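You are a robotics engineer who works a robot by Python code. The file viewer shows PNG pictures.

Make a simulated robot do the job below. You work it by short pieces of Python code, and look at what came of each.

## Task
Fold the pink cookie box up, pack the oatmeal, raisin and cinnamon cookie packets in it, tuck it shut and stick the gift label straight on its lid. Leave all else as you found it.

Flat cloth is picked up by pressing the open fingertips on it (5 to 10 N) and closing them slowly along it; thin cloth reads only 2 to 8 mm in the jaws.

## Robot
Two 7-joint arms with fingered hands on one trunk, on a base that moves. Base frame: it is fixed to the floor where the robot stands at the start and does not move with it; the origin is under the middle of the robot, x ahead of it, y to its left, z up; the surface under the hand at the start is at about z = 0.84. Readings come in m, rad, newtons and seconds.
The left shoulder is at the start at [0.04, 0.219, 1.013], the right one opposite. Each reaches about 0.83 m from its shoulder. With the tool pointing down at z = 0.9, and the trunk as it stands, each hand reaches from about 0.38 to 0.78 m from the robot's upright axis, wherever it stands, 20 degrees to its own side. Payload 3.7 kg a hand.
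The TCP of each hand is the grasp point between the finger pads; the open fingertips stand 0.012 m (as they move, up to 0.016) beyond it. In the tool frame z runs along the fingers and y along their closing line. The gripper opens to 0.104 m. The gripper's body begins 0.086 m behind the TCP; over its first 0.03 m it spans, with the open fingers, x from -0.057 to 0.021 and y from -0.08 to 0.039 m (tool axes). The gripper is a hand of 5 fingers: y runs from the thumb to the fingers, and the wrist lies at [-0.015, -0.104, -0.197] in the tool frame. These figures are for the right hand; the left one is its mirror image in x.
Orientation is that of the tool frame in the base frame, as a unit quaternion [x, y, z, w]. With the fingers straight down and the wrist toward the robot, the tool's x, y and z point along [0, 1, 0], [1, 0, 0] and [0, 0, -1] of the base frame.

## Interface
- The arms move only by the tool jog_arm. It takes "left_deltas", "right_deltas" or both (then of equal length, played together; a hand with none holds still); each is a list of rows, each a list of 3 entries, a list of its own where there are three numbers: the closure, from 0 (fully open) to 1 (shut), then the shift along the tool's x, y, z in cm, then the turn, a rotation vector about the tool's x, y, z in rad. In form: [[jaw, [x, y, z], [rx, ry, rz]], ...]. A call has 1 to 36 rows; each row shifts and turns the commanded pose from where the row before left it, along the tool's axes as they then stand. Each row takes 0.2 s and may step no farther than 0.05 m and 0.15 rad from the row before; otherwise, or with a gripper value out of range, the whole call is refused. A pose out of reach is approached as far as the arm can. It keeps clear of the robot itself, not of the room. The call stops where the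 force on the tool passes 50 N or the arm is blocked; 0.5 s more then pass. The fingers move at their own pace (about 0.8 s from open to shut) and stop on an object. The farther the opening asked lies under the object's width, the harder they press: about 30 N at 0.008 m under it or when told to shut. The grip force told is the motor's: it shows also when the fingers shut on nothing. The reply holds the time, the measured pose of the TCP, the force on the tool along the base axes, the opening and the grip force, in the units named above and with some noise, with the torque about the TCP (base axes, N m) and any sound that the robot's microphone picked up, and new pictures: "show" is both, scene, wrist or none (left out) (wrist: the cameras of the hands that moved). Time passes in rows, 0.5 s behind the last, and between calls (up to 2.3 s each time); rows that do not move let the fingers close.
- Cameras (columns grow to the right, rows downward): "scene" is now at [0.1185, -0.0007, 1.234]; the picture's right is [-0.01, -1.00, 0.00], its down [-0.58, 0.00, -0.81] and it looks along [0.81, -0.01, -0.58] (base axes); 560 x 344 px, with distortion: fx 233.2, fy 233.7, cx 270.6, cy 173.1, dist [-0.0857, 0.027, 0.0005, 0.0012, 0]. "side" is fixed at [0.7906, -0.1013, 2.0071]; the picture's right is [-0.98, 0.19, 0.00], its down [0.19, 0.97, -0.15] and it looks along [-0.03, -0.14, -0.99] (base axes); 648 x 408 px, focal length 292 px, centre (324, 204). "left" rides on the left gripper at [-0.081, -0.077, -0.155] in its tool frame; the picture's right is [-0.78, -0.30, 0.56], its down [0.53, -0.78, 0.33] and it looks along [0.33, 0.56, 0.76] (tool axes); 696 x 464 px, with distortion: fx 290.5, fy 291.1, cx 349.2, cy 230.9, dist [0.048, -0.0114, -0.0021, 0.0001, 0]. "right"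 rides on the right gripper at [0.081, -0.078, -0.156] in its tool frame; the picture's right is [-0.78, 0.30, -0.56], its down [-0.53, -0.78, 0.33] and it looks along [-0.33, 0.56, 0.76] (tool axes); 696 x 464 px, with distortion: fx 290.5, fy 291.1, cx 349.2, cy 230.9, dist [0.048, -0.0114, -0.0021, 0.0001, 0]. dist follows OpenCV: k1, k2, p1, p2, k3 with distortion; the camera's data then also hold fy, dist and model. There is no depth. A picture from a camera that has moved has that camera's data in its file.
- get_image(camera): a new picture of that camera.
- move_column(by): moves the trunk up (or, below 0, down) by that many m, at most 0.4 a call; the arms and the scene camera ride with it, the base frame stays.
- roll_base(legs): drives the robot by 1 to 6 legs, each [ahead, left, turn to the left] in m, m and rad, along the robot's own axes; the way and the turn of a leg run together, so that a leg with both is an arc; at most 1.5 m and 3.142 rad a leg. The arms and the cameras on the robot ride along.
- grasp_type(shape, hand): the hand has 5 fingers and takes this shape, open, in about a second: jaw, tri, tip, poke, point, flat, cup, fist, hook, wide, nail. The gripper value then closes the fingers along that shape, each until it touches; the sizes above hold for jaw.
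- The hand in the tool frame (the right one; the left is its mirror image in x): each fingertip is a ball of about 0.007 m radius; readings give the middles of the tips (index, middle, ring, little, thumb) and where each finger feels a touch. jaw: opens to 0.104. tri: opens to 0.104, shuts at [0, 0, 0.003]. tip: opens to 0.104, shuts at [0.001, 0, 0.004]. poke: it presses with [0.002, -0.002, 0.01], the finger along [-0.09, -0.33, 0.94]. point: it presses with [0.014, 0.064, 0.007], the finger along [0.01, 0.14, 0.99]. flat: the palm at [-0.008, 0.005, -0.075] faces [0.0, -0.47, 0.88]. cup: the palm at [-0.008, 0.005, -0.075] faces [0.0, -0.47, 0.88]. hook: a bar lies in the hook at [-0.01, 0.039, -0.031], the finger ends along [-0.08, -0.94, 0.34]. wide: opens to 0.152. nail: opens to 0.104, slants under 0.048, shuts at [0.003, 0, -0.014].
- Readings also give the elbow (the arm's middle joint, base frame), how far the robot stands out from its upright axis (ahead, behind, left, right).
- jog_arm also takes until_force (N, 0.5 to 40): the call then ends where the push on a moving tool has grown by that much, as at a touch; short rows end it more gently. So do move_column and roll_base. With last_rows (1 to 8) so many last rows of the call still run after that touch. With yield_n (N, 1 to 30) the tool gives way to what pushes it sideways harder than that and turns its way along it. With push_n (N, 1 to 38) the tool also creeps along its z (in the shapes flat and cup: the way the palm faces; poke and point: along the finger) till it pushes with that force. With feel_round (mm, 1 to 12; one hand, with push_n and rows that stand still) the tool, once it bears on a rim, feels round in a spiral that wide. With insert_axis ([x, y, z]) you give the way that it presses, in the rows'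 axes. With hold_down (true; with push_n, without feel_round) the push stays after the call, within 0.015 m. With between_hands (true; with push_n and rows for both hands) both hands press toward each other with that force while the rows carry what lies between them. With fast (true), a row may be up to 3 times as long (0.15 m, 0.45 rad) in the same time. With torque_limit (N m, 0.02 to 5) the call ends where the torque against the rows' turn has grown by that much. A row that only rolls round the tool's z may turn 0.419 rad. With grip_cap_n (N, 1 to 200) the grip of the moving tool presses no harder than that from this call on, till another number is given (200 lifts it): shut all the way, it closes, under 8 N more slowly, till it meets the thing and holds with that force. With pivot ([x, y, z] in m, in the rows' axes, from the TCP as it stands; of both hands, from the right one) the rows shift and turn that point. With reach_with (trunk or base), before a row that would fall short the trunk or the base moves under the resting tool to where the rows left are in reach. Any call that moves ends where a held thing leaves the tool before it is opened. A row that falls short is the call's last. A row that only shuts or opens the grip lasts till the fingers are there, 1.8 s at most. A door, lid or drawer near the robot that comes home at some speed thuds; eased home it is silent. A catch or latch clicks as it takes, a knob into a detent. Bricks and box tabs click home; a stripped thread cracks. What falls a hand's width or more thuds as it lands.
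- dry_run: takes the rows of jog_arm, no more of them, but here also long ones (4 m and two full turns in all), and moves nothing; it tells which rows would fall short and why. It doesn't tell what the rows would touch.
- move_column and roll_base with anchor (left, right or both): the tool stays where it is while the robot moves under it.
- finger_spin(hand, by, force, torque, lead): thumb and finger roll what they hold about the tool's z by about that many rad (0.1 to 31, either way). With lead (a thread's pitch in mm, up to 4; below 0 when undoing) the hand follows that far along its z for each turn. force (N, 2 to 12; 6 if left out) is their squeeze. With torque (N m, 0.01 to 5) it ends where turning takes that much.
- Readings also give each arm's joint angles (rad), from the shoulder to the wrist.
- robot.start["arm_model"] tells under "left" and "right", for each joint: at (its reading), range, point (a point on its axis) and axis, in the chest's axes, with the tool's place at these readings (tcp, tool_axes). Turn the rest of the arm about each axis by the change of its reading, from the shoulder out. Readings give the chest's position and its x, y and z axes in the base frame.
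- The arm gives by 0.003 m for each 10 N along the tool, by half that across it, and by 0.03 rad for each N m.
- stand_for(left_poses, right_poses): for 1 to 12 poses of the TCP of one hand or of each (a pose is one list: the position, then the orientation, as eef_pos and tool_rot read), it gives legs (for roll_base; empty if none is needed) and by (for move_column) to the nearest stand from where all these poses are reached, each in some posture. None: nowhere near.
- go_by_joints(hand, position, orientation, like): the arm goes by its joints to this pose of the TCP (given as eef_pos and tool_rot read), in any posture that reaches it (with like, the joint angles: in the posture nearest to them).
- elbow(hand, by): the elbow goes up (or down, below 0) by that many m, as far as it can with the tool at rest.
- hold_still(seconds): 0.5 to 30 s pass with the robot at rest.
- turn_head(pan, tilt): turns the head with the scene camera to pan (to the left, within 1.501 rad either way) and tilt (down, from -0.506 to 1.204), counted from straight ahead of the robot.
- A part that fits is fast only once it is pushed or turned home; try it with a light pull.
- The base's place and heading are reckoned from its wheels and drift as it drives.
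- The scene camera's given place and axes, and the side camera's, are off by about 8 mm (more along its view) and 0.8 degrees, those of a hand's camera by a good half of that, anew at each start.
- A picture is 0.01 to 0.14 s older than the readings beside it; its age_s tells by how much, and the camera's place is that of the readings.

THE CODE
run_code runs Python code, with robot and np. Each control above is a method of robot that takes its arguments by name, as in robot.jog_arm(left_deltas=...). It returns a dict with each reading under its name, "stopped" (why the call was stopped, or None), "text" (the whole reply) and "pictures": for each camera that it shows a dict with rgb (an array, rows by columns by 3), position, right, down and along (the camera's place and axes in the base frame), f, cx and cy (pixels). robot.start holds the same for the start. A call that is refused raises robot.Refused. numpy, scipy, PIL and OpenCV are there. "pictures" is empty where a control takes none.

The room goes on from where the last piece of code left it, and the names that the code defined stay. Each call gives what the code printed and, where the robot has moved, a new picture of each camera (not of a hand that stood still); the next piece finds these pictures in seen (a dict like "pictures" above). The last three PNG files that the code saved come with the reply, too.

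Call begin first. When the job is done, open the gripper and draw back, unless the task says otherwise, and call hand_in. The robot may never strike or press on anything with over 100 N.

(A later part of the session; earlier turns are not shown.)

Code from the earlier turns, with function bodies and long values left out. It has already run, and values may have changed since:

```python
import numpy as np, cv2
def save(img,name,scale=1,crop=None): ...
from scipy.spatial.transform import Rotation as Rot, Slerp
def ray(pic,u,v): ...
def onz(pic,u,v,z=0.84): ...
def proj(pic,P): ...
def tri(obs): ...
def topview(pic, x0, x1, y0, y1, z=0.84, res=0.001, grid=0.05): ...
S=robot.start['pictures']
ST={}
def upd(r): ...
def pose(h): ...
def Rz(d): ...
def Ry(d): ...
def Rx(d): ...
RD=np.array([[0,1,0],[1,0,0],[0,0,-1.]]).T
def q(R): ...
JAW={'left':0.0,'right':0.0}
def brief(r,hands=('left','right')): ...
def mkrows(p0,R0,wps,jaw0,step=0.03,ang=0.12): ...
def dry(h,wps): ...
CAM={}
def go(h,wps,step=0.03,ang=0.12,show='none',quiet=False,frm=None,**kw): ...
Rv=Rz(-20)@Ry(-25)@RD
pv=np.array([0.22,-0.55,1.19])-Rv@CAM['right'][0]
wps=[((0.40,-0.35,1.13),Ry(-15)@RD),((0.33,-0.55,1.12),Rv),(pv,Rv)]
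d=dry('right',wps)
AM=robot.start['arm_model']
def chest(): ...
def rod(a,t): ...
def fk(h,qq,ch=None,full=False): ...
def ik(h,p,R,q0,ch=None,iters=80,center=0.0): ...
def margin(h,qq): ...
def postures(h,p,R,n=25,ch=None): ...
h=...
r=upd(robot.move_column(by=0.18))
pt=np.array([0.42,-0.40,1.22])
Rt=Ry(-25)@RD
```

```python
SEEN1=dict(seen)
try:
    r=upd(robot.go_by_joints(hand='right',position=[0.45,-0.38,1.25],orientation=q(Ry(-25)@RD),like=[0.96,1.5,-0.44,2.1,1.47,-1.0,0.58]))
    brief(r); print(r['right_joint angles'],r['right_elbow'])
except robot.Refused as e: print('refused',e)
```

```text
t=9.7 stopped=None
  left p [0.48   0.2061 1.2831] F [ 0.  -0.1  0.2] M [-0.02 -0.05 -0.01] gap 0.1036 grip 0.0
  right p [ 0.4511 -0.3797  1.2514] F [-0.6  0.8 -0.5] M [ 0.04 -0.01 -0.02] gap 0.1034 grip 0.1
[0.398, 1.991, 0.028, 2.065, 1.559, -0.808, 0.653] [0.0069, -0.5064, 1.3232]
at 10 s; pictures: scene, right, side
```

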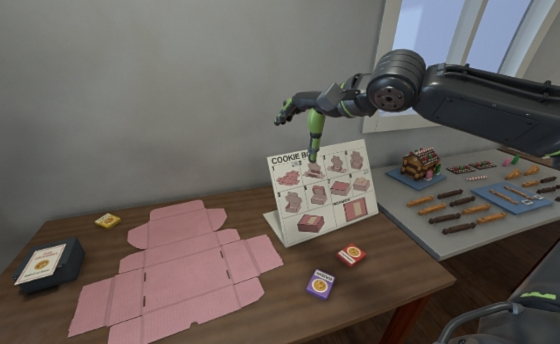

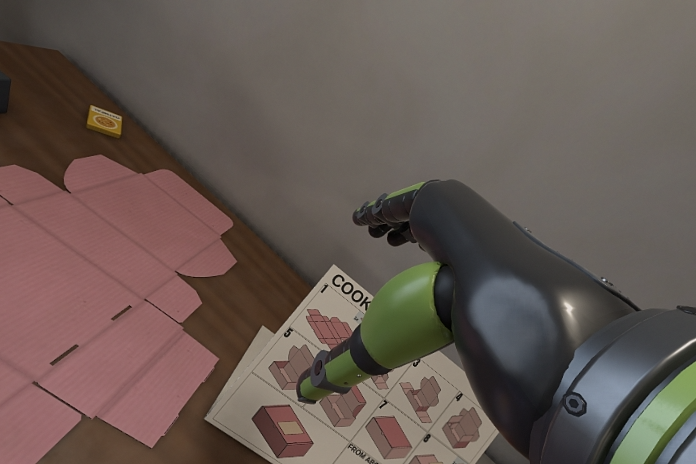

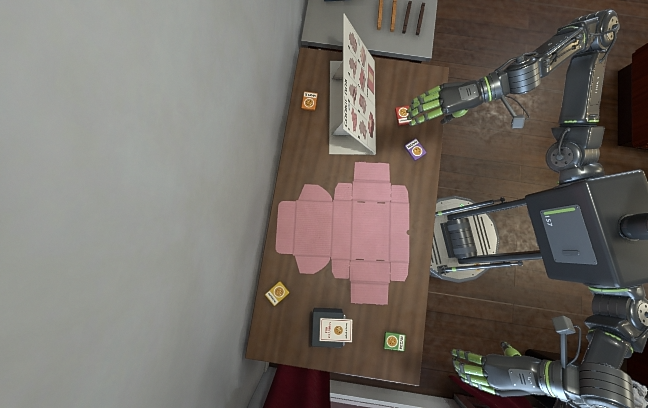

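```python
Rv=Rz(-35)@Ry(-18)@RD
pv=np.array([0.30,-0.66,1.14])-Rv@CAM['right'][0]
print(pv)
wps=[((0.36,-0.6,1.2),Rv),(pv,Rv)]
d=dry('right',wps)
if 'every row is in reach' in d['text']:
    r=go('right',wps)
    imc=robot.get_image('right')['pictures']['right']
def planeview(pic,O,ex,ey,w,h,res):
    a=np.arange(0,w,res); b=np.arange(0,h,res)
    A,B=np.meshgrid(a,b)
    P=O+A.ravel()[:,None]*ex+B.ravel()[:,None]*ey
    Rm=np.array([pic['right'],pic['down'],pic['along']])
    Q=(P-pic['position'])@Rm.T
    a=Q[:,0]/Q[:,2]; b=Q[:,1]/Q[:,2]
    k1,k2,p1,p2,k3=pic.get('dist',np.zeros(5))
    r2=a*a+b*b; s=1+k1*r2+k2*r2*r2+k3*r2**3
    ad=a*s+2*p1*a*b+p2*(r2+2*a*a); bd=b*s+p1*(r2+2*b*b)+2*p2*a*b
    u=pic['f']*ad+pic['cx']; v=pic.get('fy',pic['f'])*bd+pic['cy']
    bad=(Q[:,2]<0.01)|(r2>3); u[bad]=-1;v[bad]=-1
    return cv2.remap(pic['rgb'],u.reshape(A.shape).astype(np.float32),v.reshape(A.shape).astype(np.float32),cv2.INTER_CUBIC)
TL=np.array([0.6542,-0.4667,1.1102]);BL=np.array([0.51,-0.44,0.84]);cey=(BL-TL)/np.linalg.norm(BL-TL);cex=np.array([-np.sin(np.radians(11.5)),-np.cos(np.radians(11.5)),0])
save(planeview(imc,TL-0.03*cex-0.03*cey,cex,cey,0.5,0.37,0.0003),'card.png')
```

```text
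[ 0.3525 -0.7955  1.0161]
every row is in reach
right fingertips at the last pose, as now bent (base frame): [[0.399, -0.823, 1.029], [0.39, -0.837, 1.029], [0.379, -0.85, 1.033], [0.364, -0.858, 1.05], [0.304, -0.763, 0.994]]
t=13.7 stopped=None
  right p [ 0.353  -0.7942  1.0137] F [0.7 0.  0.1] M [ 0.01 -0.01  0.  ] gap 0.1034 grip 0.0
   | right joints allow a turn about the tool's z of: [0.0, 0.0]
  err mm [ 0.5156  1.2869 -2.4308] deg 0.2
Traceback (most recent call last):
  File "code8", line 9, in <module>
    imc=robot.get_image('right')['pictures']['right']
        ~~~~~~~~~~~~~~~^^^^^^^^^
TypeError: Robot.__getattr__.<locals>.call() takes 0 positional arguments but 1 was given
at 14 s; pictures: scene, right, side
```

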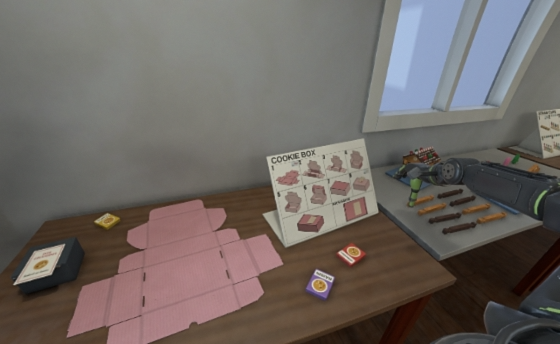

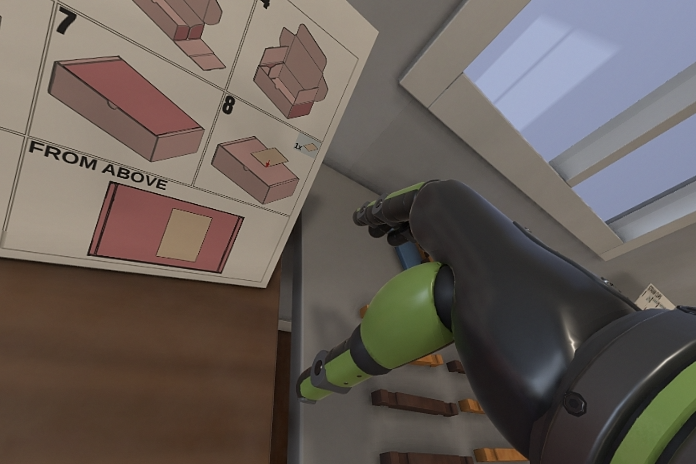

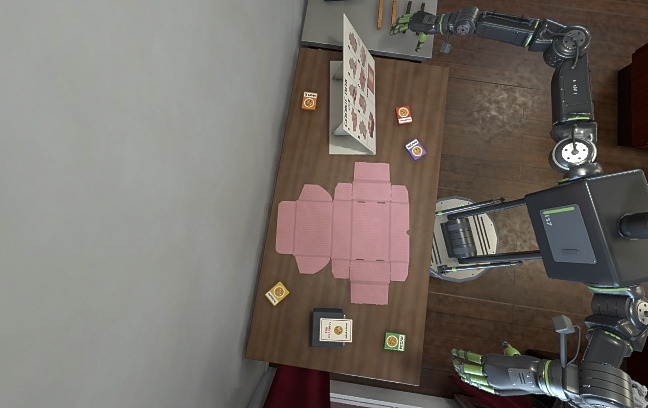

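```python
def img(c): return robot.get_image(camera=c)['pictures'][c]
def planeview(pic,O,ex,ey,w,h,res):
    a=np.arange(0,w,res); b=np.arange(0,h,res)
    A,B=np.meshgrid(a,b)
    P=O+A.ravel()[:,None]*ex+B.ravel()[:,None]*ey
    Rm=np.array([pic['right'],pic['down'],pic['along']])
    Q=(P-pic['position'])@Rm.T
    a=Q[:,0]/Q[:,2]; b=Q[:,1]/Q[:,2]
    k1,k2,p1,p2,k3=pic.get('dist',np.zeros(5))
    r2=a*a+b*b; s=1+k1*r2+k2*r2*r2+k3*r2**3
    ad=a*s+2*p1*a*b+p2*(r2+2*a*a); bd=b*s+p1*(r2+2*b*b)+2*p2*a*b
    u=pic['f']*ad+pic['cx']; v=pic.get('fy',pic['f'])*bd+pic['cy']
    bad=(Q[:,2]<0.01)|(r2>3); u[bad]=-1;v[bad]=-1
    return cv2.remap(pic['rgb'],u.reshape(A.shape).astype(np.float32),v.reshape(A.shape).astype(np.float32),cv2.INTER_CUBIC)
TL=np.array([0.6542,-0.4667,1.1102]);BL=np.array([0.51,-0.44,0.84]);cey=(BL-TL)/np.linalg.norm(BL-TL);cex=np.array([-np.sin(np.radians(11.5)),-np.cos(np.radians(11.5)),0])
imc0=seen['right']
save(planeview(imc0,TL-0.03*cex-0.03*cey,cex,cey,0.5,0.37,0.0003),'card0.png')
Rv=Rz(-12)@Ry(-18)@RD
pv=np.array([0.32,-0.60,1.17])-Rv@CAM['right'][0]
print(pv)
r=go('right',[(pv,Rv)])
imc=img('right')
save(planeview(imc,TL-0.03*cex-0.03*cey,cex,cey,0.5,0.37,0.0003),'card.png')
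pv=np.array([0.35,-0.47,1.17])-Rv@CAM['right'][0]
r=go('right',[(pv,Rv)])
imc2=img('right')
save(planeview(imc2,TL-0.03*cex-0.03*cey,cex,cey,0.5,0.37,0.0003),'card2.png')
```

```text
[ 0.4213 -0.7042  1.0461]
t=14.9 stopped=None
  right p [ 0.4189 -0.7064  1.0439] F [ 0.1  0.  -0.7] M [-0.02  0.   -0.02] gap 0.1034 grip 0.0
   | right joints allow a turn about the tool's z of: [0.0, -0.873]
  err mm [-2.3511 -2.1909 -2.2308] deg 0.4
t=16.3 stopped=None
  right p [ 0.452  -0.576   1.0476] F [-0.1  0.7 -0.5] M [-0.01 -0.04  0.02] gap 0.1034 grip 0.0
   | right joints allow a turn about the tool's z of: [2.793, 0.0]
  err mm [ 0.7489 -1.7909  1.4692] deg 0.5
at 16 s; pictures: scene, right, side, card0.png, card.png, card2.png
```

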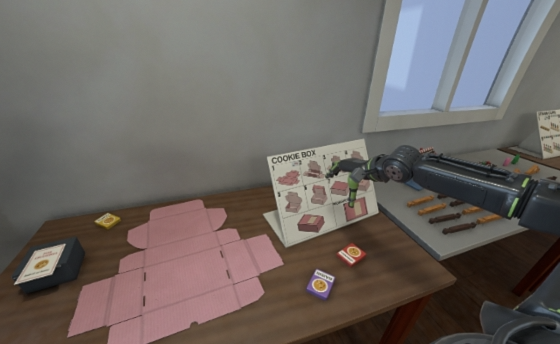

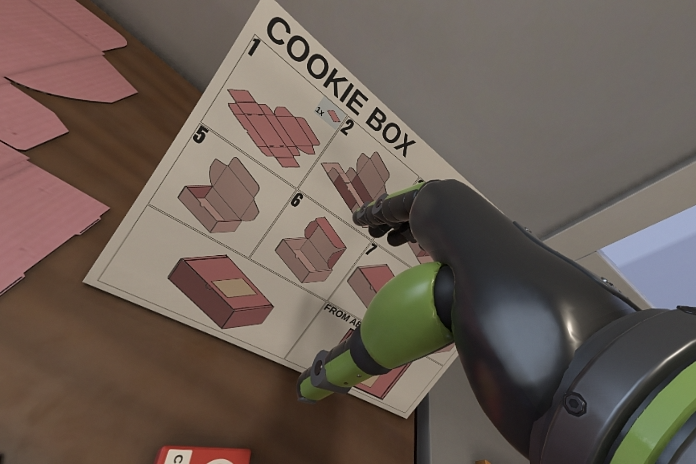

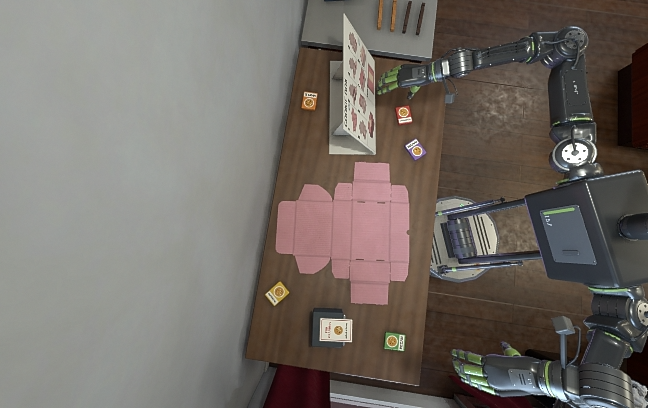

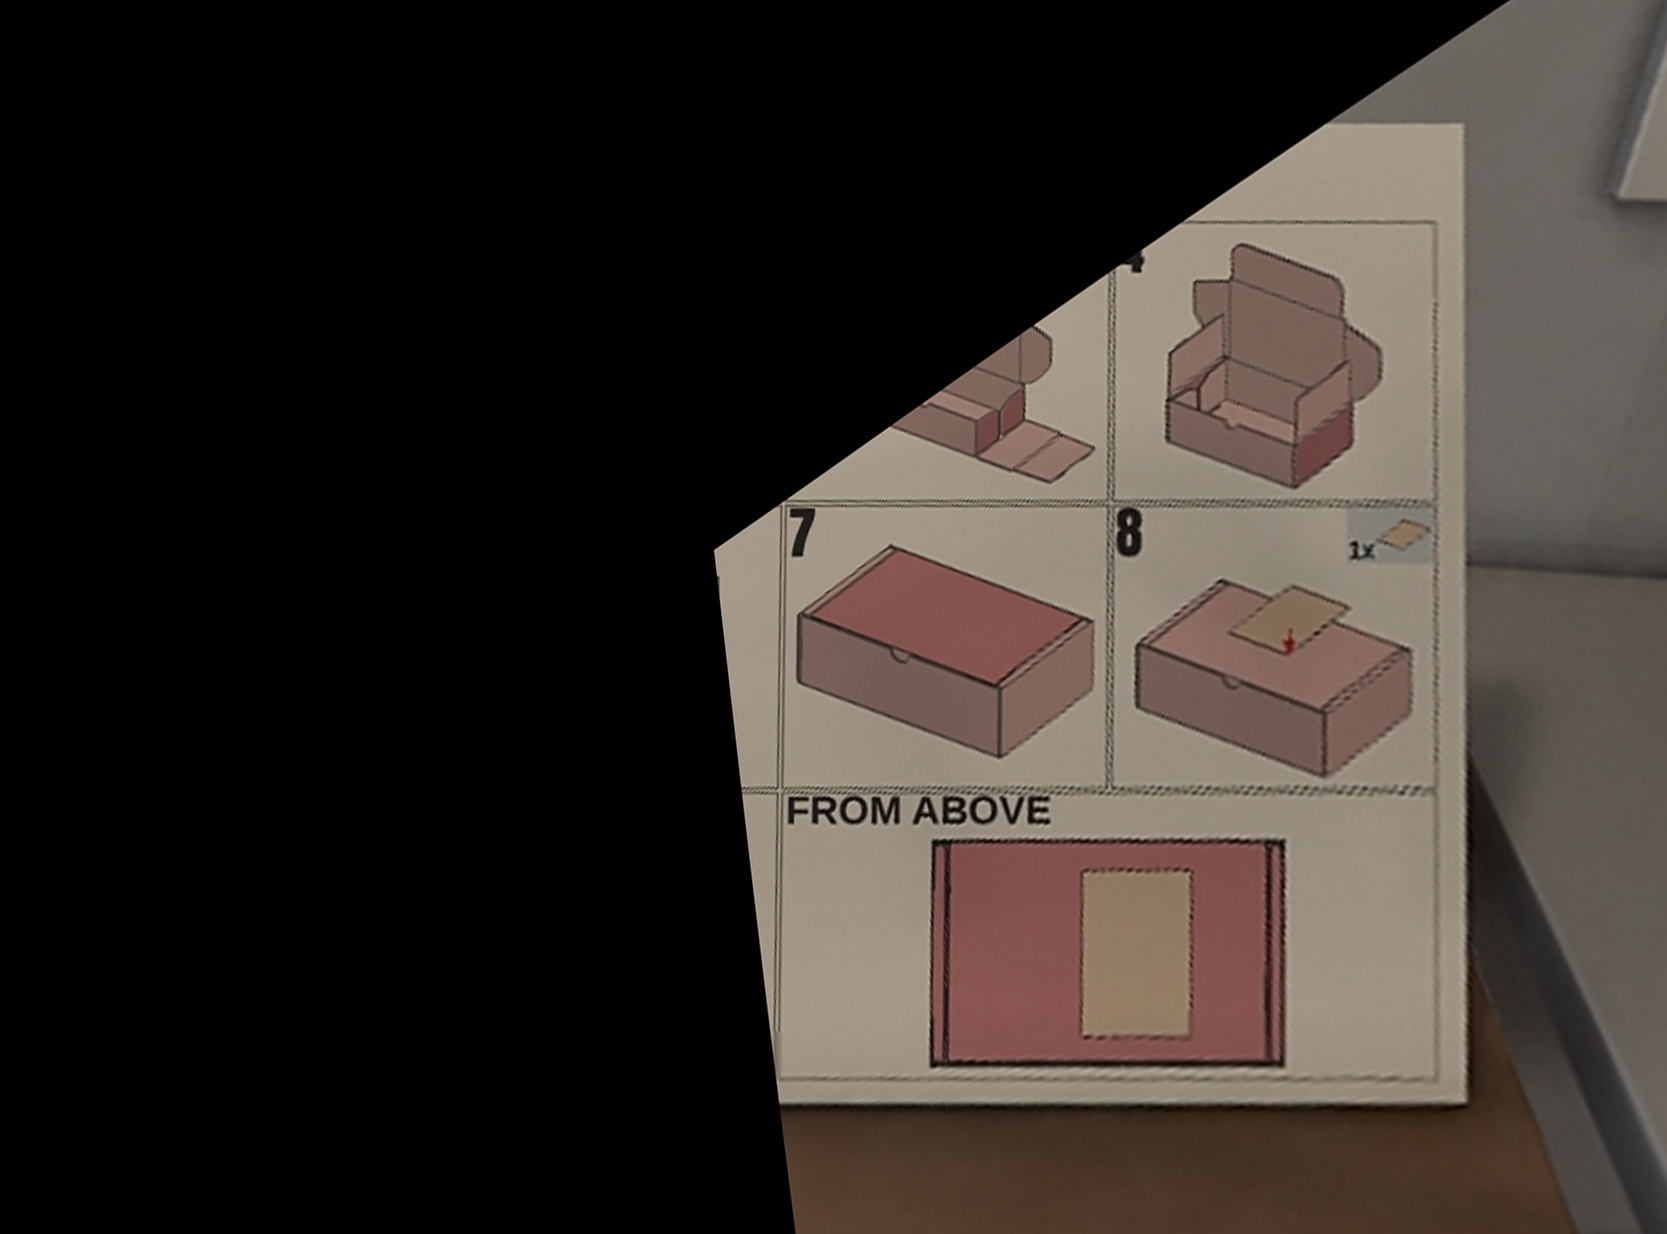

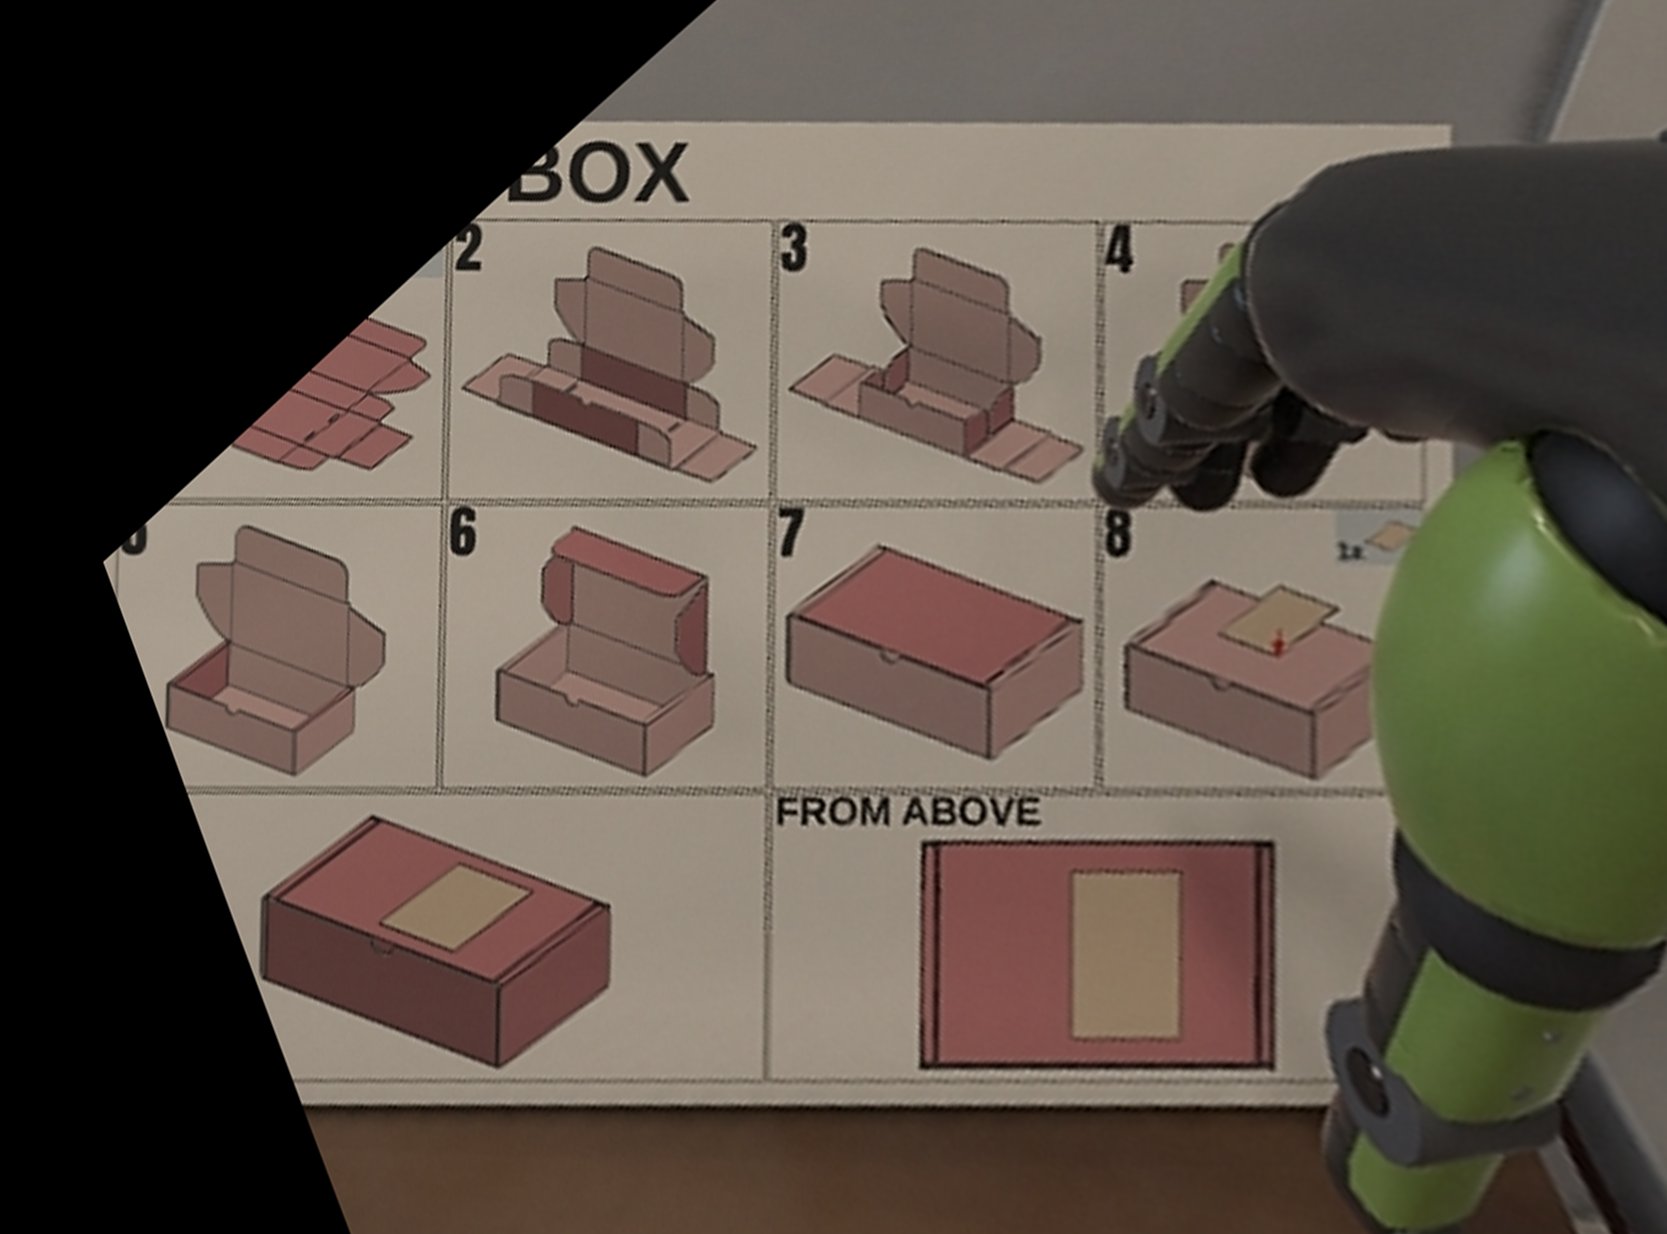

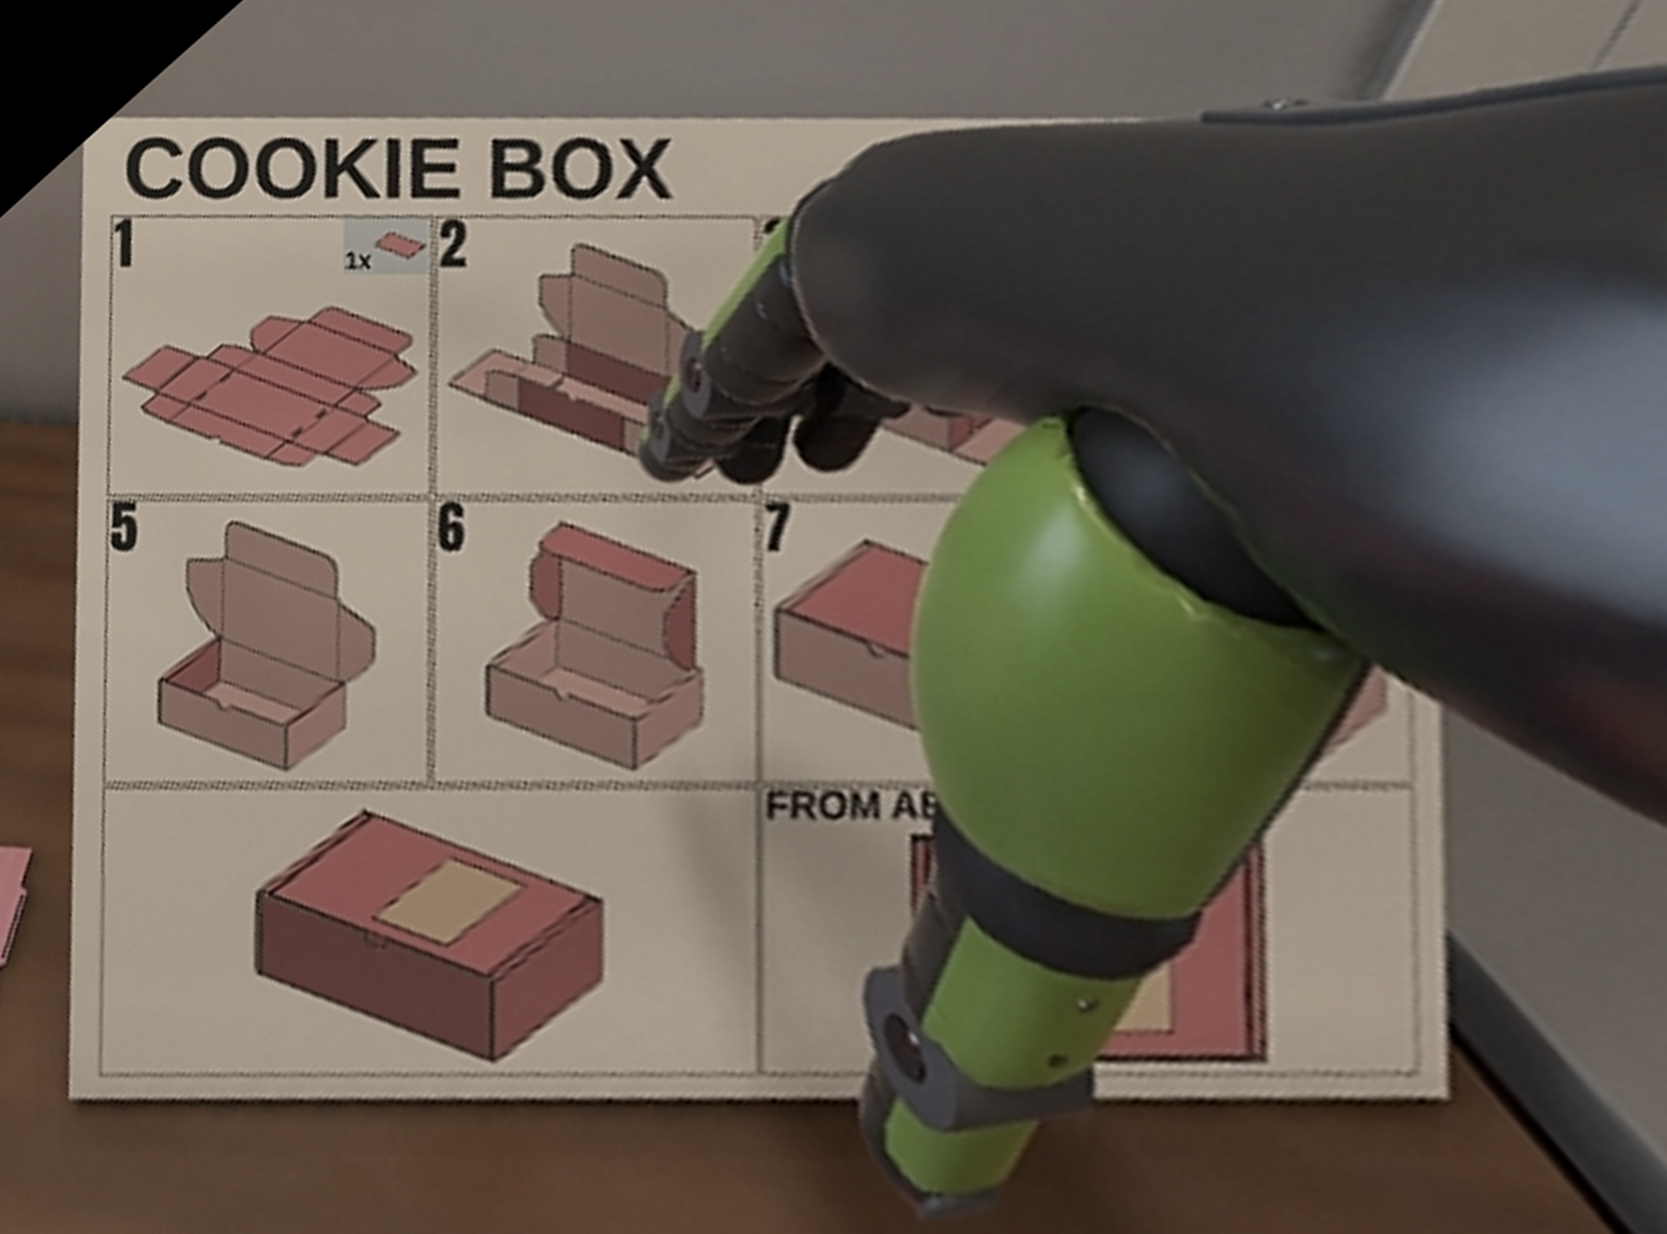

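```python
CMD={h:pose(h) for h in ('left','right')}
def sync(*hs):
    for h in hs or ('left','right'): CMD[h]=pose(h)
r=go('right',[((0.40,-0.5,1.12),Ry(-18)@RD),((0.45,-0.28,1.12),Ry(-10)@RD)])
r=go('left',[((0.47,0.22,1.12),Ry(-10)@RD)])
print(ST['left_joint angles'],ST['right_joint angles'],ST['stands out'])
r=upd(robot.roll_base(legs=[[0.0,0.0,-0.2],[0.08,0.0,0.0]])); brief(r); print(r['robot x, y, heading'])
r=upd(robot.turn_head(pan=0,tilt=0.85))
```

```text
t=19.8 stopped=None
  right p [ 0.4489 -0.2766  1.1212] F [ 0.9 -0.2  0.2] M [-0.03  0.01  0.01] gap 0.1034 grip 0.0
   | right joints allow a turn about the tool's z of: [2.094, -3.665]
  err mm [-1.1  3.4  1.2] deg 0.5
t=22.0 stopped=None
  left p [0.4687 0.2207 1.123 ] F [-0.2  0.1 -0.2] M [ 0.   -0.01 -0.01] gap 0.1037 grip 0.1
   | left joints allow a turn about the tool's z of: [3.84, -2.269]
  err mm [-1.3  0.7  3. ] deg 0.1
[1.546, 1.045, -1.121, 2.21, 1.073, -1.559, 1.073] [1.185, 1.175, -0.695, 2.255, 1.094, -1.578, 0.883] [0.541, 0.323, 0.555, 0.583]
t=24.5 stopped=None
  left p [0.5846 0.1142 1.1236] F [ 0.3 -0.6  0. ] M [-0.02  0.    0.01] gap 0.1037 grip 0.1
  right p [ 0.4716 -0.3689  1.1201] F [ 0.2 -0.6  0.2] M [ 0.01 -0.01  0.  ] gap 0.1034 grip 0.2
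[0.0804, -0.0135, -0.188]
at 26 s; pictures: scene, right, left, side
```

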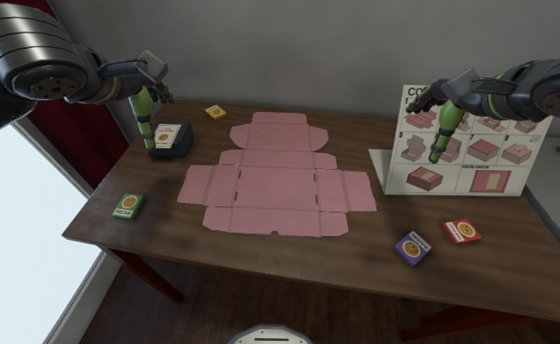

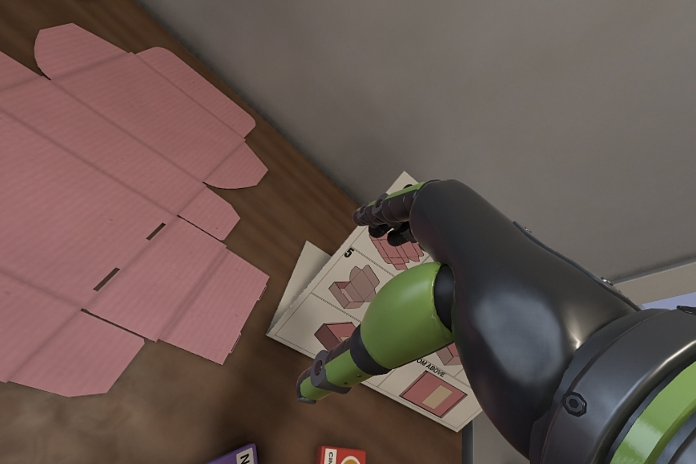

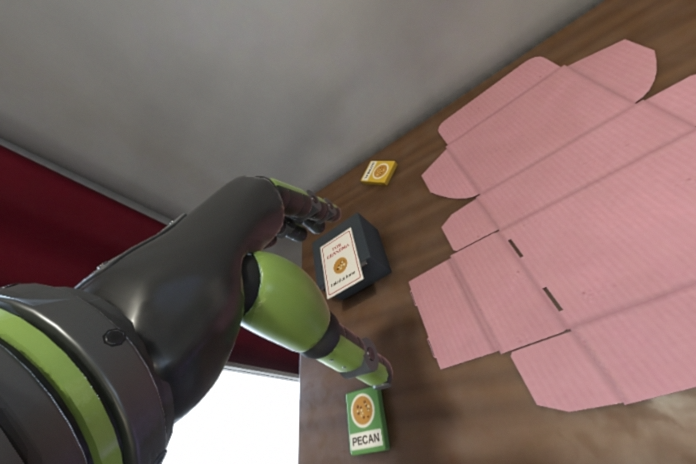

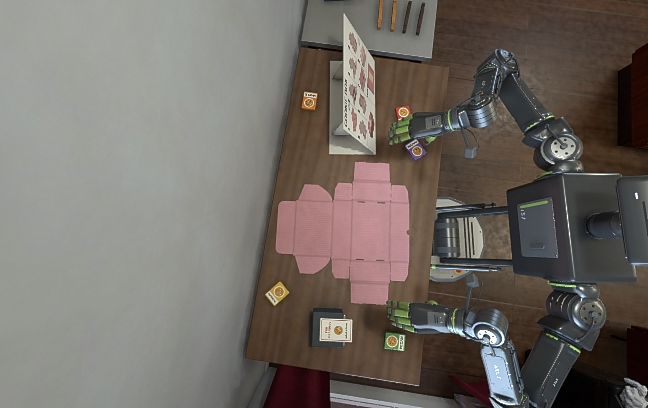

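```python
WO=np.array([0.598,-0.118,0.84]); WR=Rz(-11.8)
def w2b(p): return WO+WR@np.array(p,float)
def b2w(p): return WR.T@(np.array(p,float)-WO)
def wpose(h):
    p,R=pose(h); return b2w(p),WR.T@R
def picW(pic):
    o=dict(pic); o['position']=b2w(pic['position'])
    for k in('right','down','along'): o[k]=WR.T@np.array(pic[k])
    return o
def wcmd(h):
    p,R=CMD[h]; return b2w(p),WR.T@R
def rep(r,hands):
    s='t=%.1f'%r['clock']+(' STOP: %s'%r['stopped'] if r['stopped'] else '')
    print(s)
    for h in hands:
        p,R=wpose(h); pc,Rc=wcmd(h)
        print('  %s p'%h[0],p,'err',np.round((p-pc)*1000,1),'%.1fdeg'%np.degrees(Rot.from_matrix(R.T@Rc).magnitude()),'F',np.round(WR.T@np.array(r[h+'_contact_force']),1),'gap %.4f grip %.1f'%(r[h+'_finger_gap'],r[h+'_gripper_force']))
    known=('clock','left_','right_','trunk travel','robot x','stands out','chest ','head pan','left joints allow','right joints allow')
    for l in r['text'].split('\n'):
        if l.strip() and (not l.startswith(known) or 'touch' in l or 'mean' in l): print('   |',l)
def mv(h,wps,step=0.03,ang=0.12,quiet=False,**kw):
    # waypoints in the work frame: (p,R[,jaw[,nrows]])
    wb=[(w2b(w[0]),WR@w[1])+tuple(w[2:]) for w in wps]
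    rows=mkrows(*CMD[h],wb,JAW[h],step,ang)
    for i in range(0,len(rows),36):
        ch=rows[i:i+36]
        r=upd(robot.jog_arm(**{h+'_deltas':ch},show='none',**kw))
        JAW[h]=ch[-1][0]
        if r['stopped']: break
    if r['stopped'] or kw.get('push_n') or kw.get('yield_n'): sync(h)
    else: CMD[h]=(wb[-1][0],wb[-1][1])
    if not quiet or r['stopped']: rep(r,(h,))
    return r
def mv2(L,R_,step=0.03,ang=0.12,quiet=False,**kw):
    # paired waypoints for both hands
    cur={h:CMD[h] for h in('left','right')}; jw=dict(JAW); rows={'left':[],'right':[]}
    for a,b in zip(L,R_):
        ws={'left':a,'right':b}; n=1; tg={}
        for h,w in ws.items():
            tg[h]=(w2b(w[0]),WR@w[1],w[2] if len(w)>2 and w[2] is not None else jw[h])
            n=max(n,len(mkrows(*cur[h],[tg[h]],jw[h],step,ang)),w[3] if len(w)>3 else 1)
        for h in ws:
            rows[h]+=mkrows(*cur[h],[tg[h]+(n,)],jw[h]); cur[h]=tg[h][:2]; jw[h]=tg[h][2]
    for i in range(0,len(rows['left']),36):
        r=upd(robot.jog_arm(left_deltas=rows['left'][i:i+36],right_deltas=rows['right'][i:i+36],show='none',**kw))
        for h in rows: JAW[h]=rows[h][i:i+36][-1][0]
        if r['stopped']: break
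    if r['stopped']: sync()
    else: CMD.update(cur)
    if not quiet or r['stopped']: rep(r,('left','right'))
    return r
def drw(h,wps,v=True):
    wb=[(w2b(w[0]),WR@w[1]) for w in wps]
    rows=mkrows(*CMD[h],wb,JAW[h],step=10,ang=3)
    r=robot.dry_run(**{h+'_deltas':rows}); ok='every row is in reach' in r['text']
    if v or not ok: print(h,r['text'].split('\n')[0])
    return ok
PICS=[]
def shot(c,keep=True):
    r=upd(robot.get_image(camera=c)); p=picW(r['pictures'][c]); p['cam']=c
    if c in('left','right'): p['tool']=wpose(c)
    if keep: PICS.append(p)
    return p
sync()
print(wpose('left'),wpose('right'),b2w(ST['chest position']))
a0=shot('left');b0=shot('right')
Lw=[((0.0,0.20,0.12),RD)];Rw=[((0.0,-0.20,0.12),RD)]
if drw('left',Lw) and drw('right',Rw):
    mv2(Lw,Rw)
a1=shot('left');b1=shot('right')
save(topview(a1,-0.2,0.42,-0.33,0.33,z=0.002,res=0.0006),'a.png')
save(topview(b1,-0.2,0.42,-0.33,0.33,z=0.002,res=0.0006),'b.png')
```

```text
(array([-0.0617,  0.2243,  0.285 ]), array([[-0.0195,  0.985 ,  0.1714],
       [ 0.9998,  0.0197,  0.001 ],
       [-0.0024,  0.1714, -0.9852]])) (array([-0.0718, -0.2724,  0.2803]), array([[-0.0252,  0.9839,  0.177 ],
       [ 0.9997,  0.0252,  0.0021],
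       [-0.0024,  0.177 , -0.9842]])) [-0.5254 -0.0048  0.3516]
left every row is in reach
right every row is in reach
t=27.9
  l p [-0.0017  0.1981  0.1196] err [-1.7 -1.9 -0.4] 0.2deg F [-0.4  0.8 -0.2] gap 0.1037 grip 0.0
  r p [ 0.     -0.1997  0.1196] err [ 0.   0.3 -0.4] 0.3deg F [-0.2  0.9  0.4] gap 0.1034 grip 0.0
at 28 s; pictures: scene, right, left, side, a.png, b.png
```

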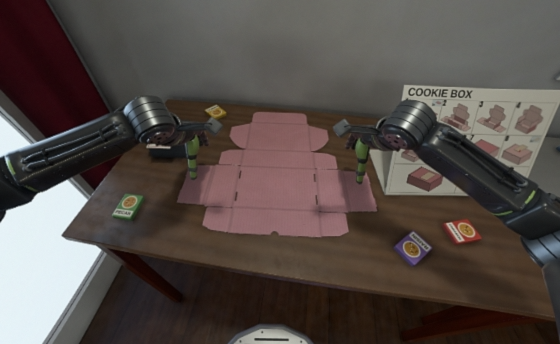

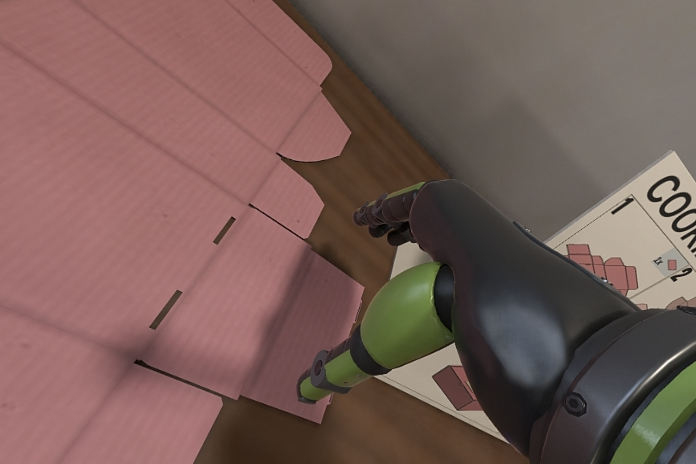

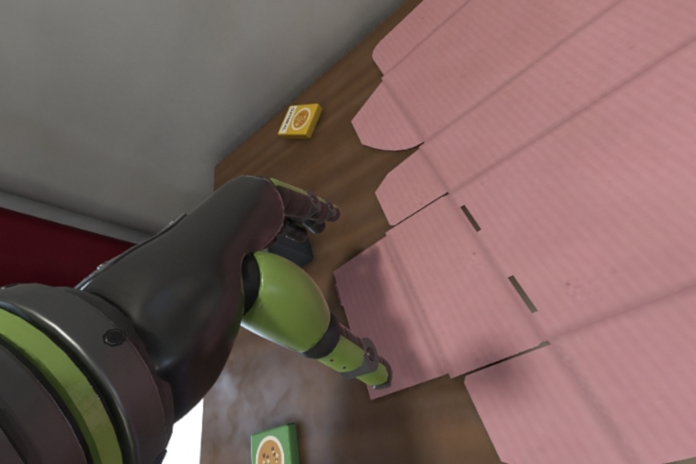

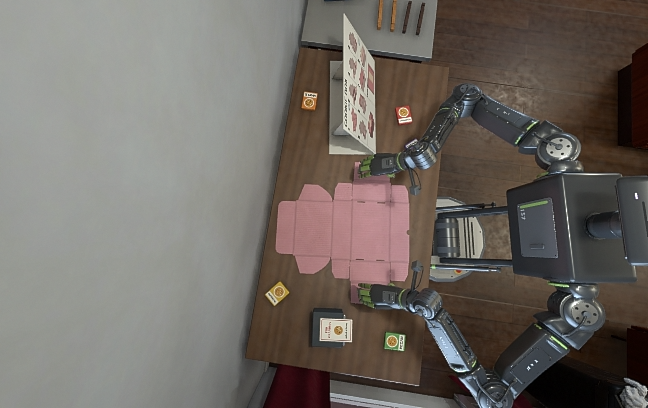

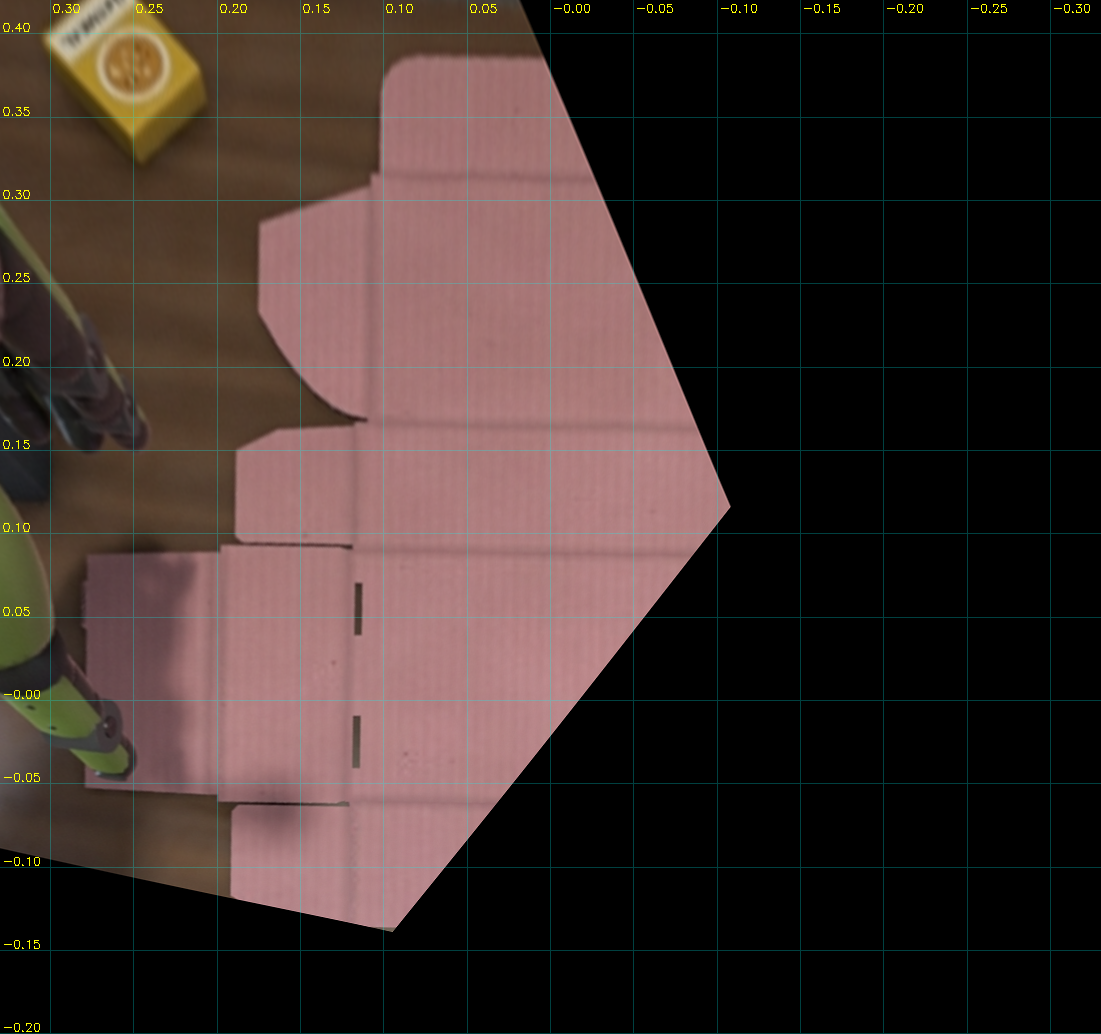

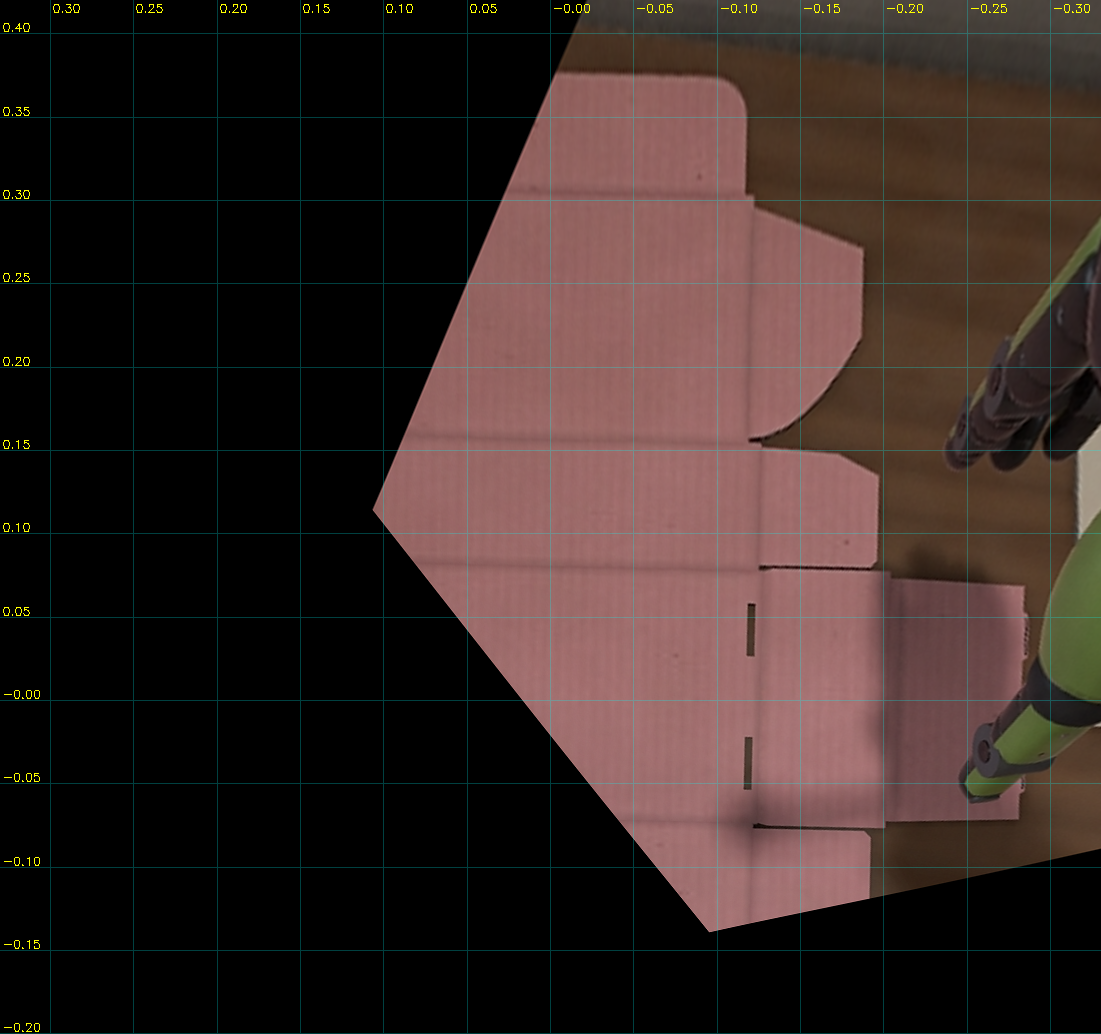

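```python
M=np.diag([1,-1,1.])
def mirR(R): return M@R@np.diag([-1,1,1.])
def mir(w): return (M@np.array(w[0],float),mirR(w[1]))+tuple(w[2:])
views=[((-0.06,-0.20,0.10),Rz(30)@RD),((-0.02,-0.20,0.16),Rz(60)@RD),((-0.12,-0.12,0.12),Rz(15)@Ry(-10)@RD),((-0.05,-0.25,0.07),Rz(25)@Rx(15)@RD),((0.08,-0.16,0.14),Rz(30)@Ry(10)@RD)]
park=((-0.10,-0.27,0.2),Rz(20)@RD)
for h in ('right','left'):
    o='left' if h=='right' else 'right'
    f=(lambda w:w) if h=='right' else mir
    g=mir if h=='right' else (lambda w:w)
    mv(o,[g(park)],quiet=True)
    for v in views:
        if drw(h,[f(v)],False):
            mv(h,[f(v)],quiet=True); robot.hold_still(seconds=0.5); shot(h)
mv('left',[mir(park)])
shot('scene');shot('side')
print(len(PICS),[p['cam'] for p in PICS])
def mosaic(ps,cols=3,sc=1):
    ims=[p['rgb'] if isinstance(p,dict) else p for p in ps]
    H=max(i.shape[0] for i in ims);W=max(i.shape[1] for i in ims)
    rows=(len(ims)+cols-1)//cols; out=np.zeros((rows*H,cols*W,3),np.uint8)
    for k,i in enumerate(ims): out[(k//cols)*H:(k//cols)*H+i.shape[0],(k%cols)*W:(k%cols)*W+i.shape[1]]=i
    return out
save(mosaic(PICS[4:-2],3),'a.png',0.8)
```

```text
t=57.1
  l p [-0.1011  0.2724  0.1986] err [-1.1  2.4 -1.4] 0.0deg F [-0.1  0.1 -0.3] gap 0.1037 grip 0.0
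16 ['left', 'right', 'left', 'right', 'right', 'right', 'right', 'right', 'right', 'left', 'left', 'left', 'left', 'left', 'scene', 'side']
at 57 s; pictures: scene, right, left, side, a.png
```

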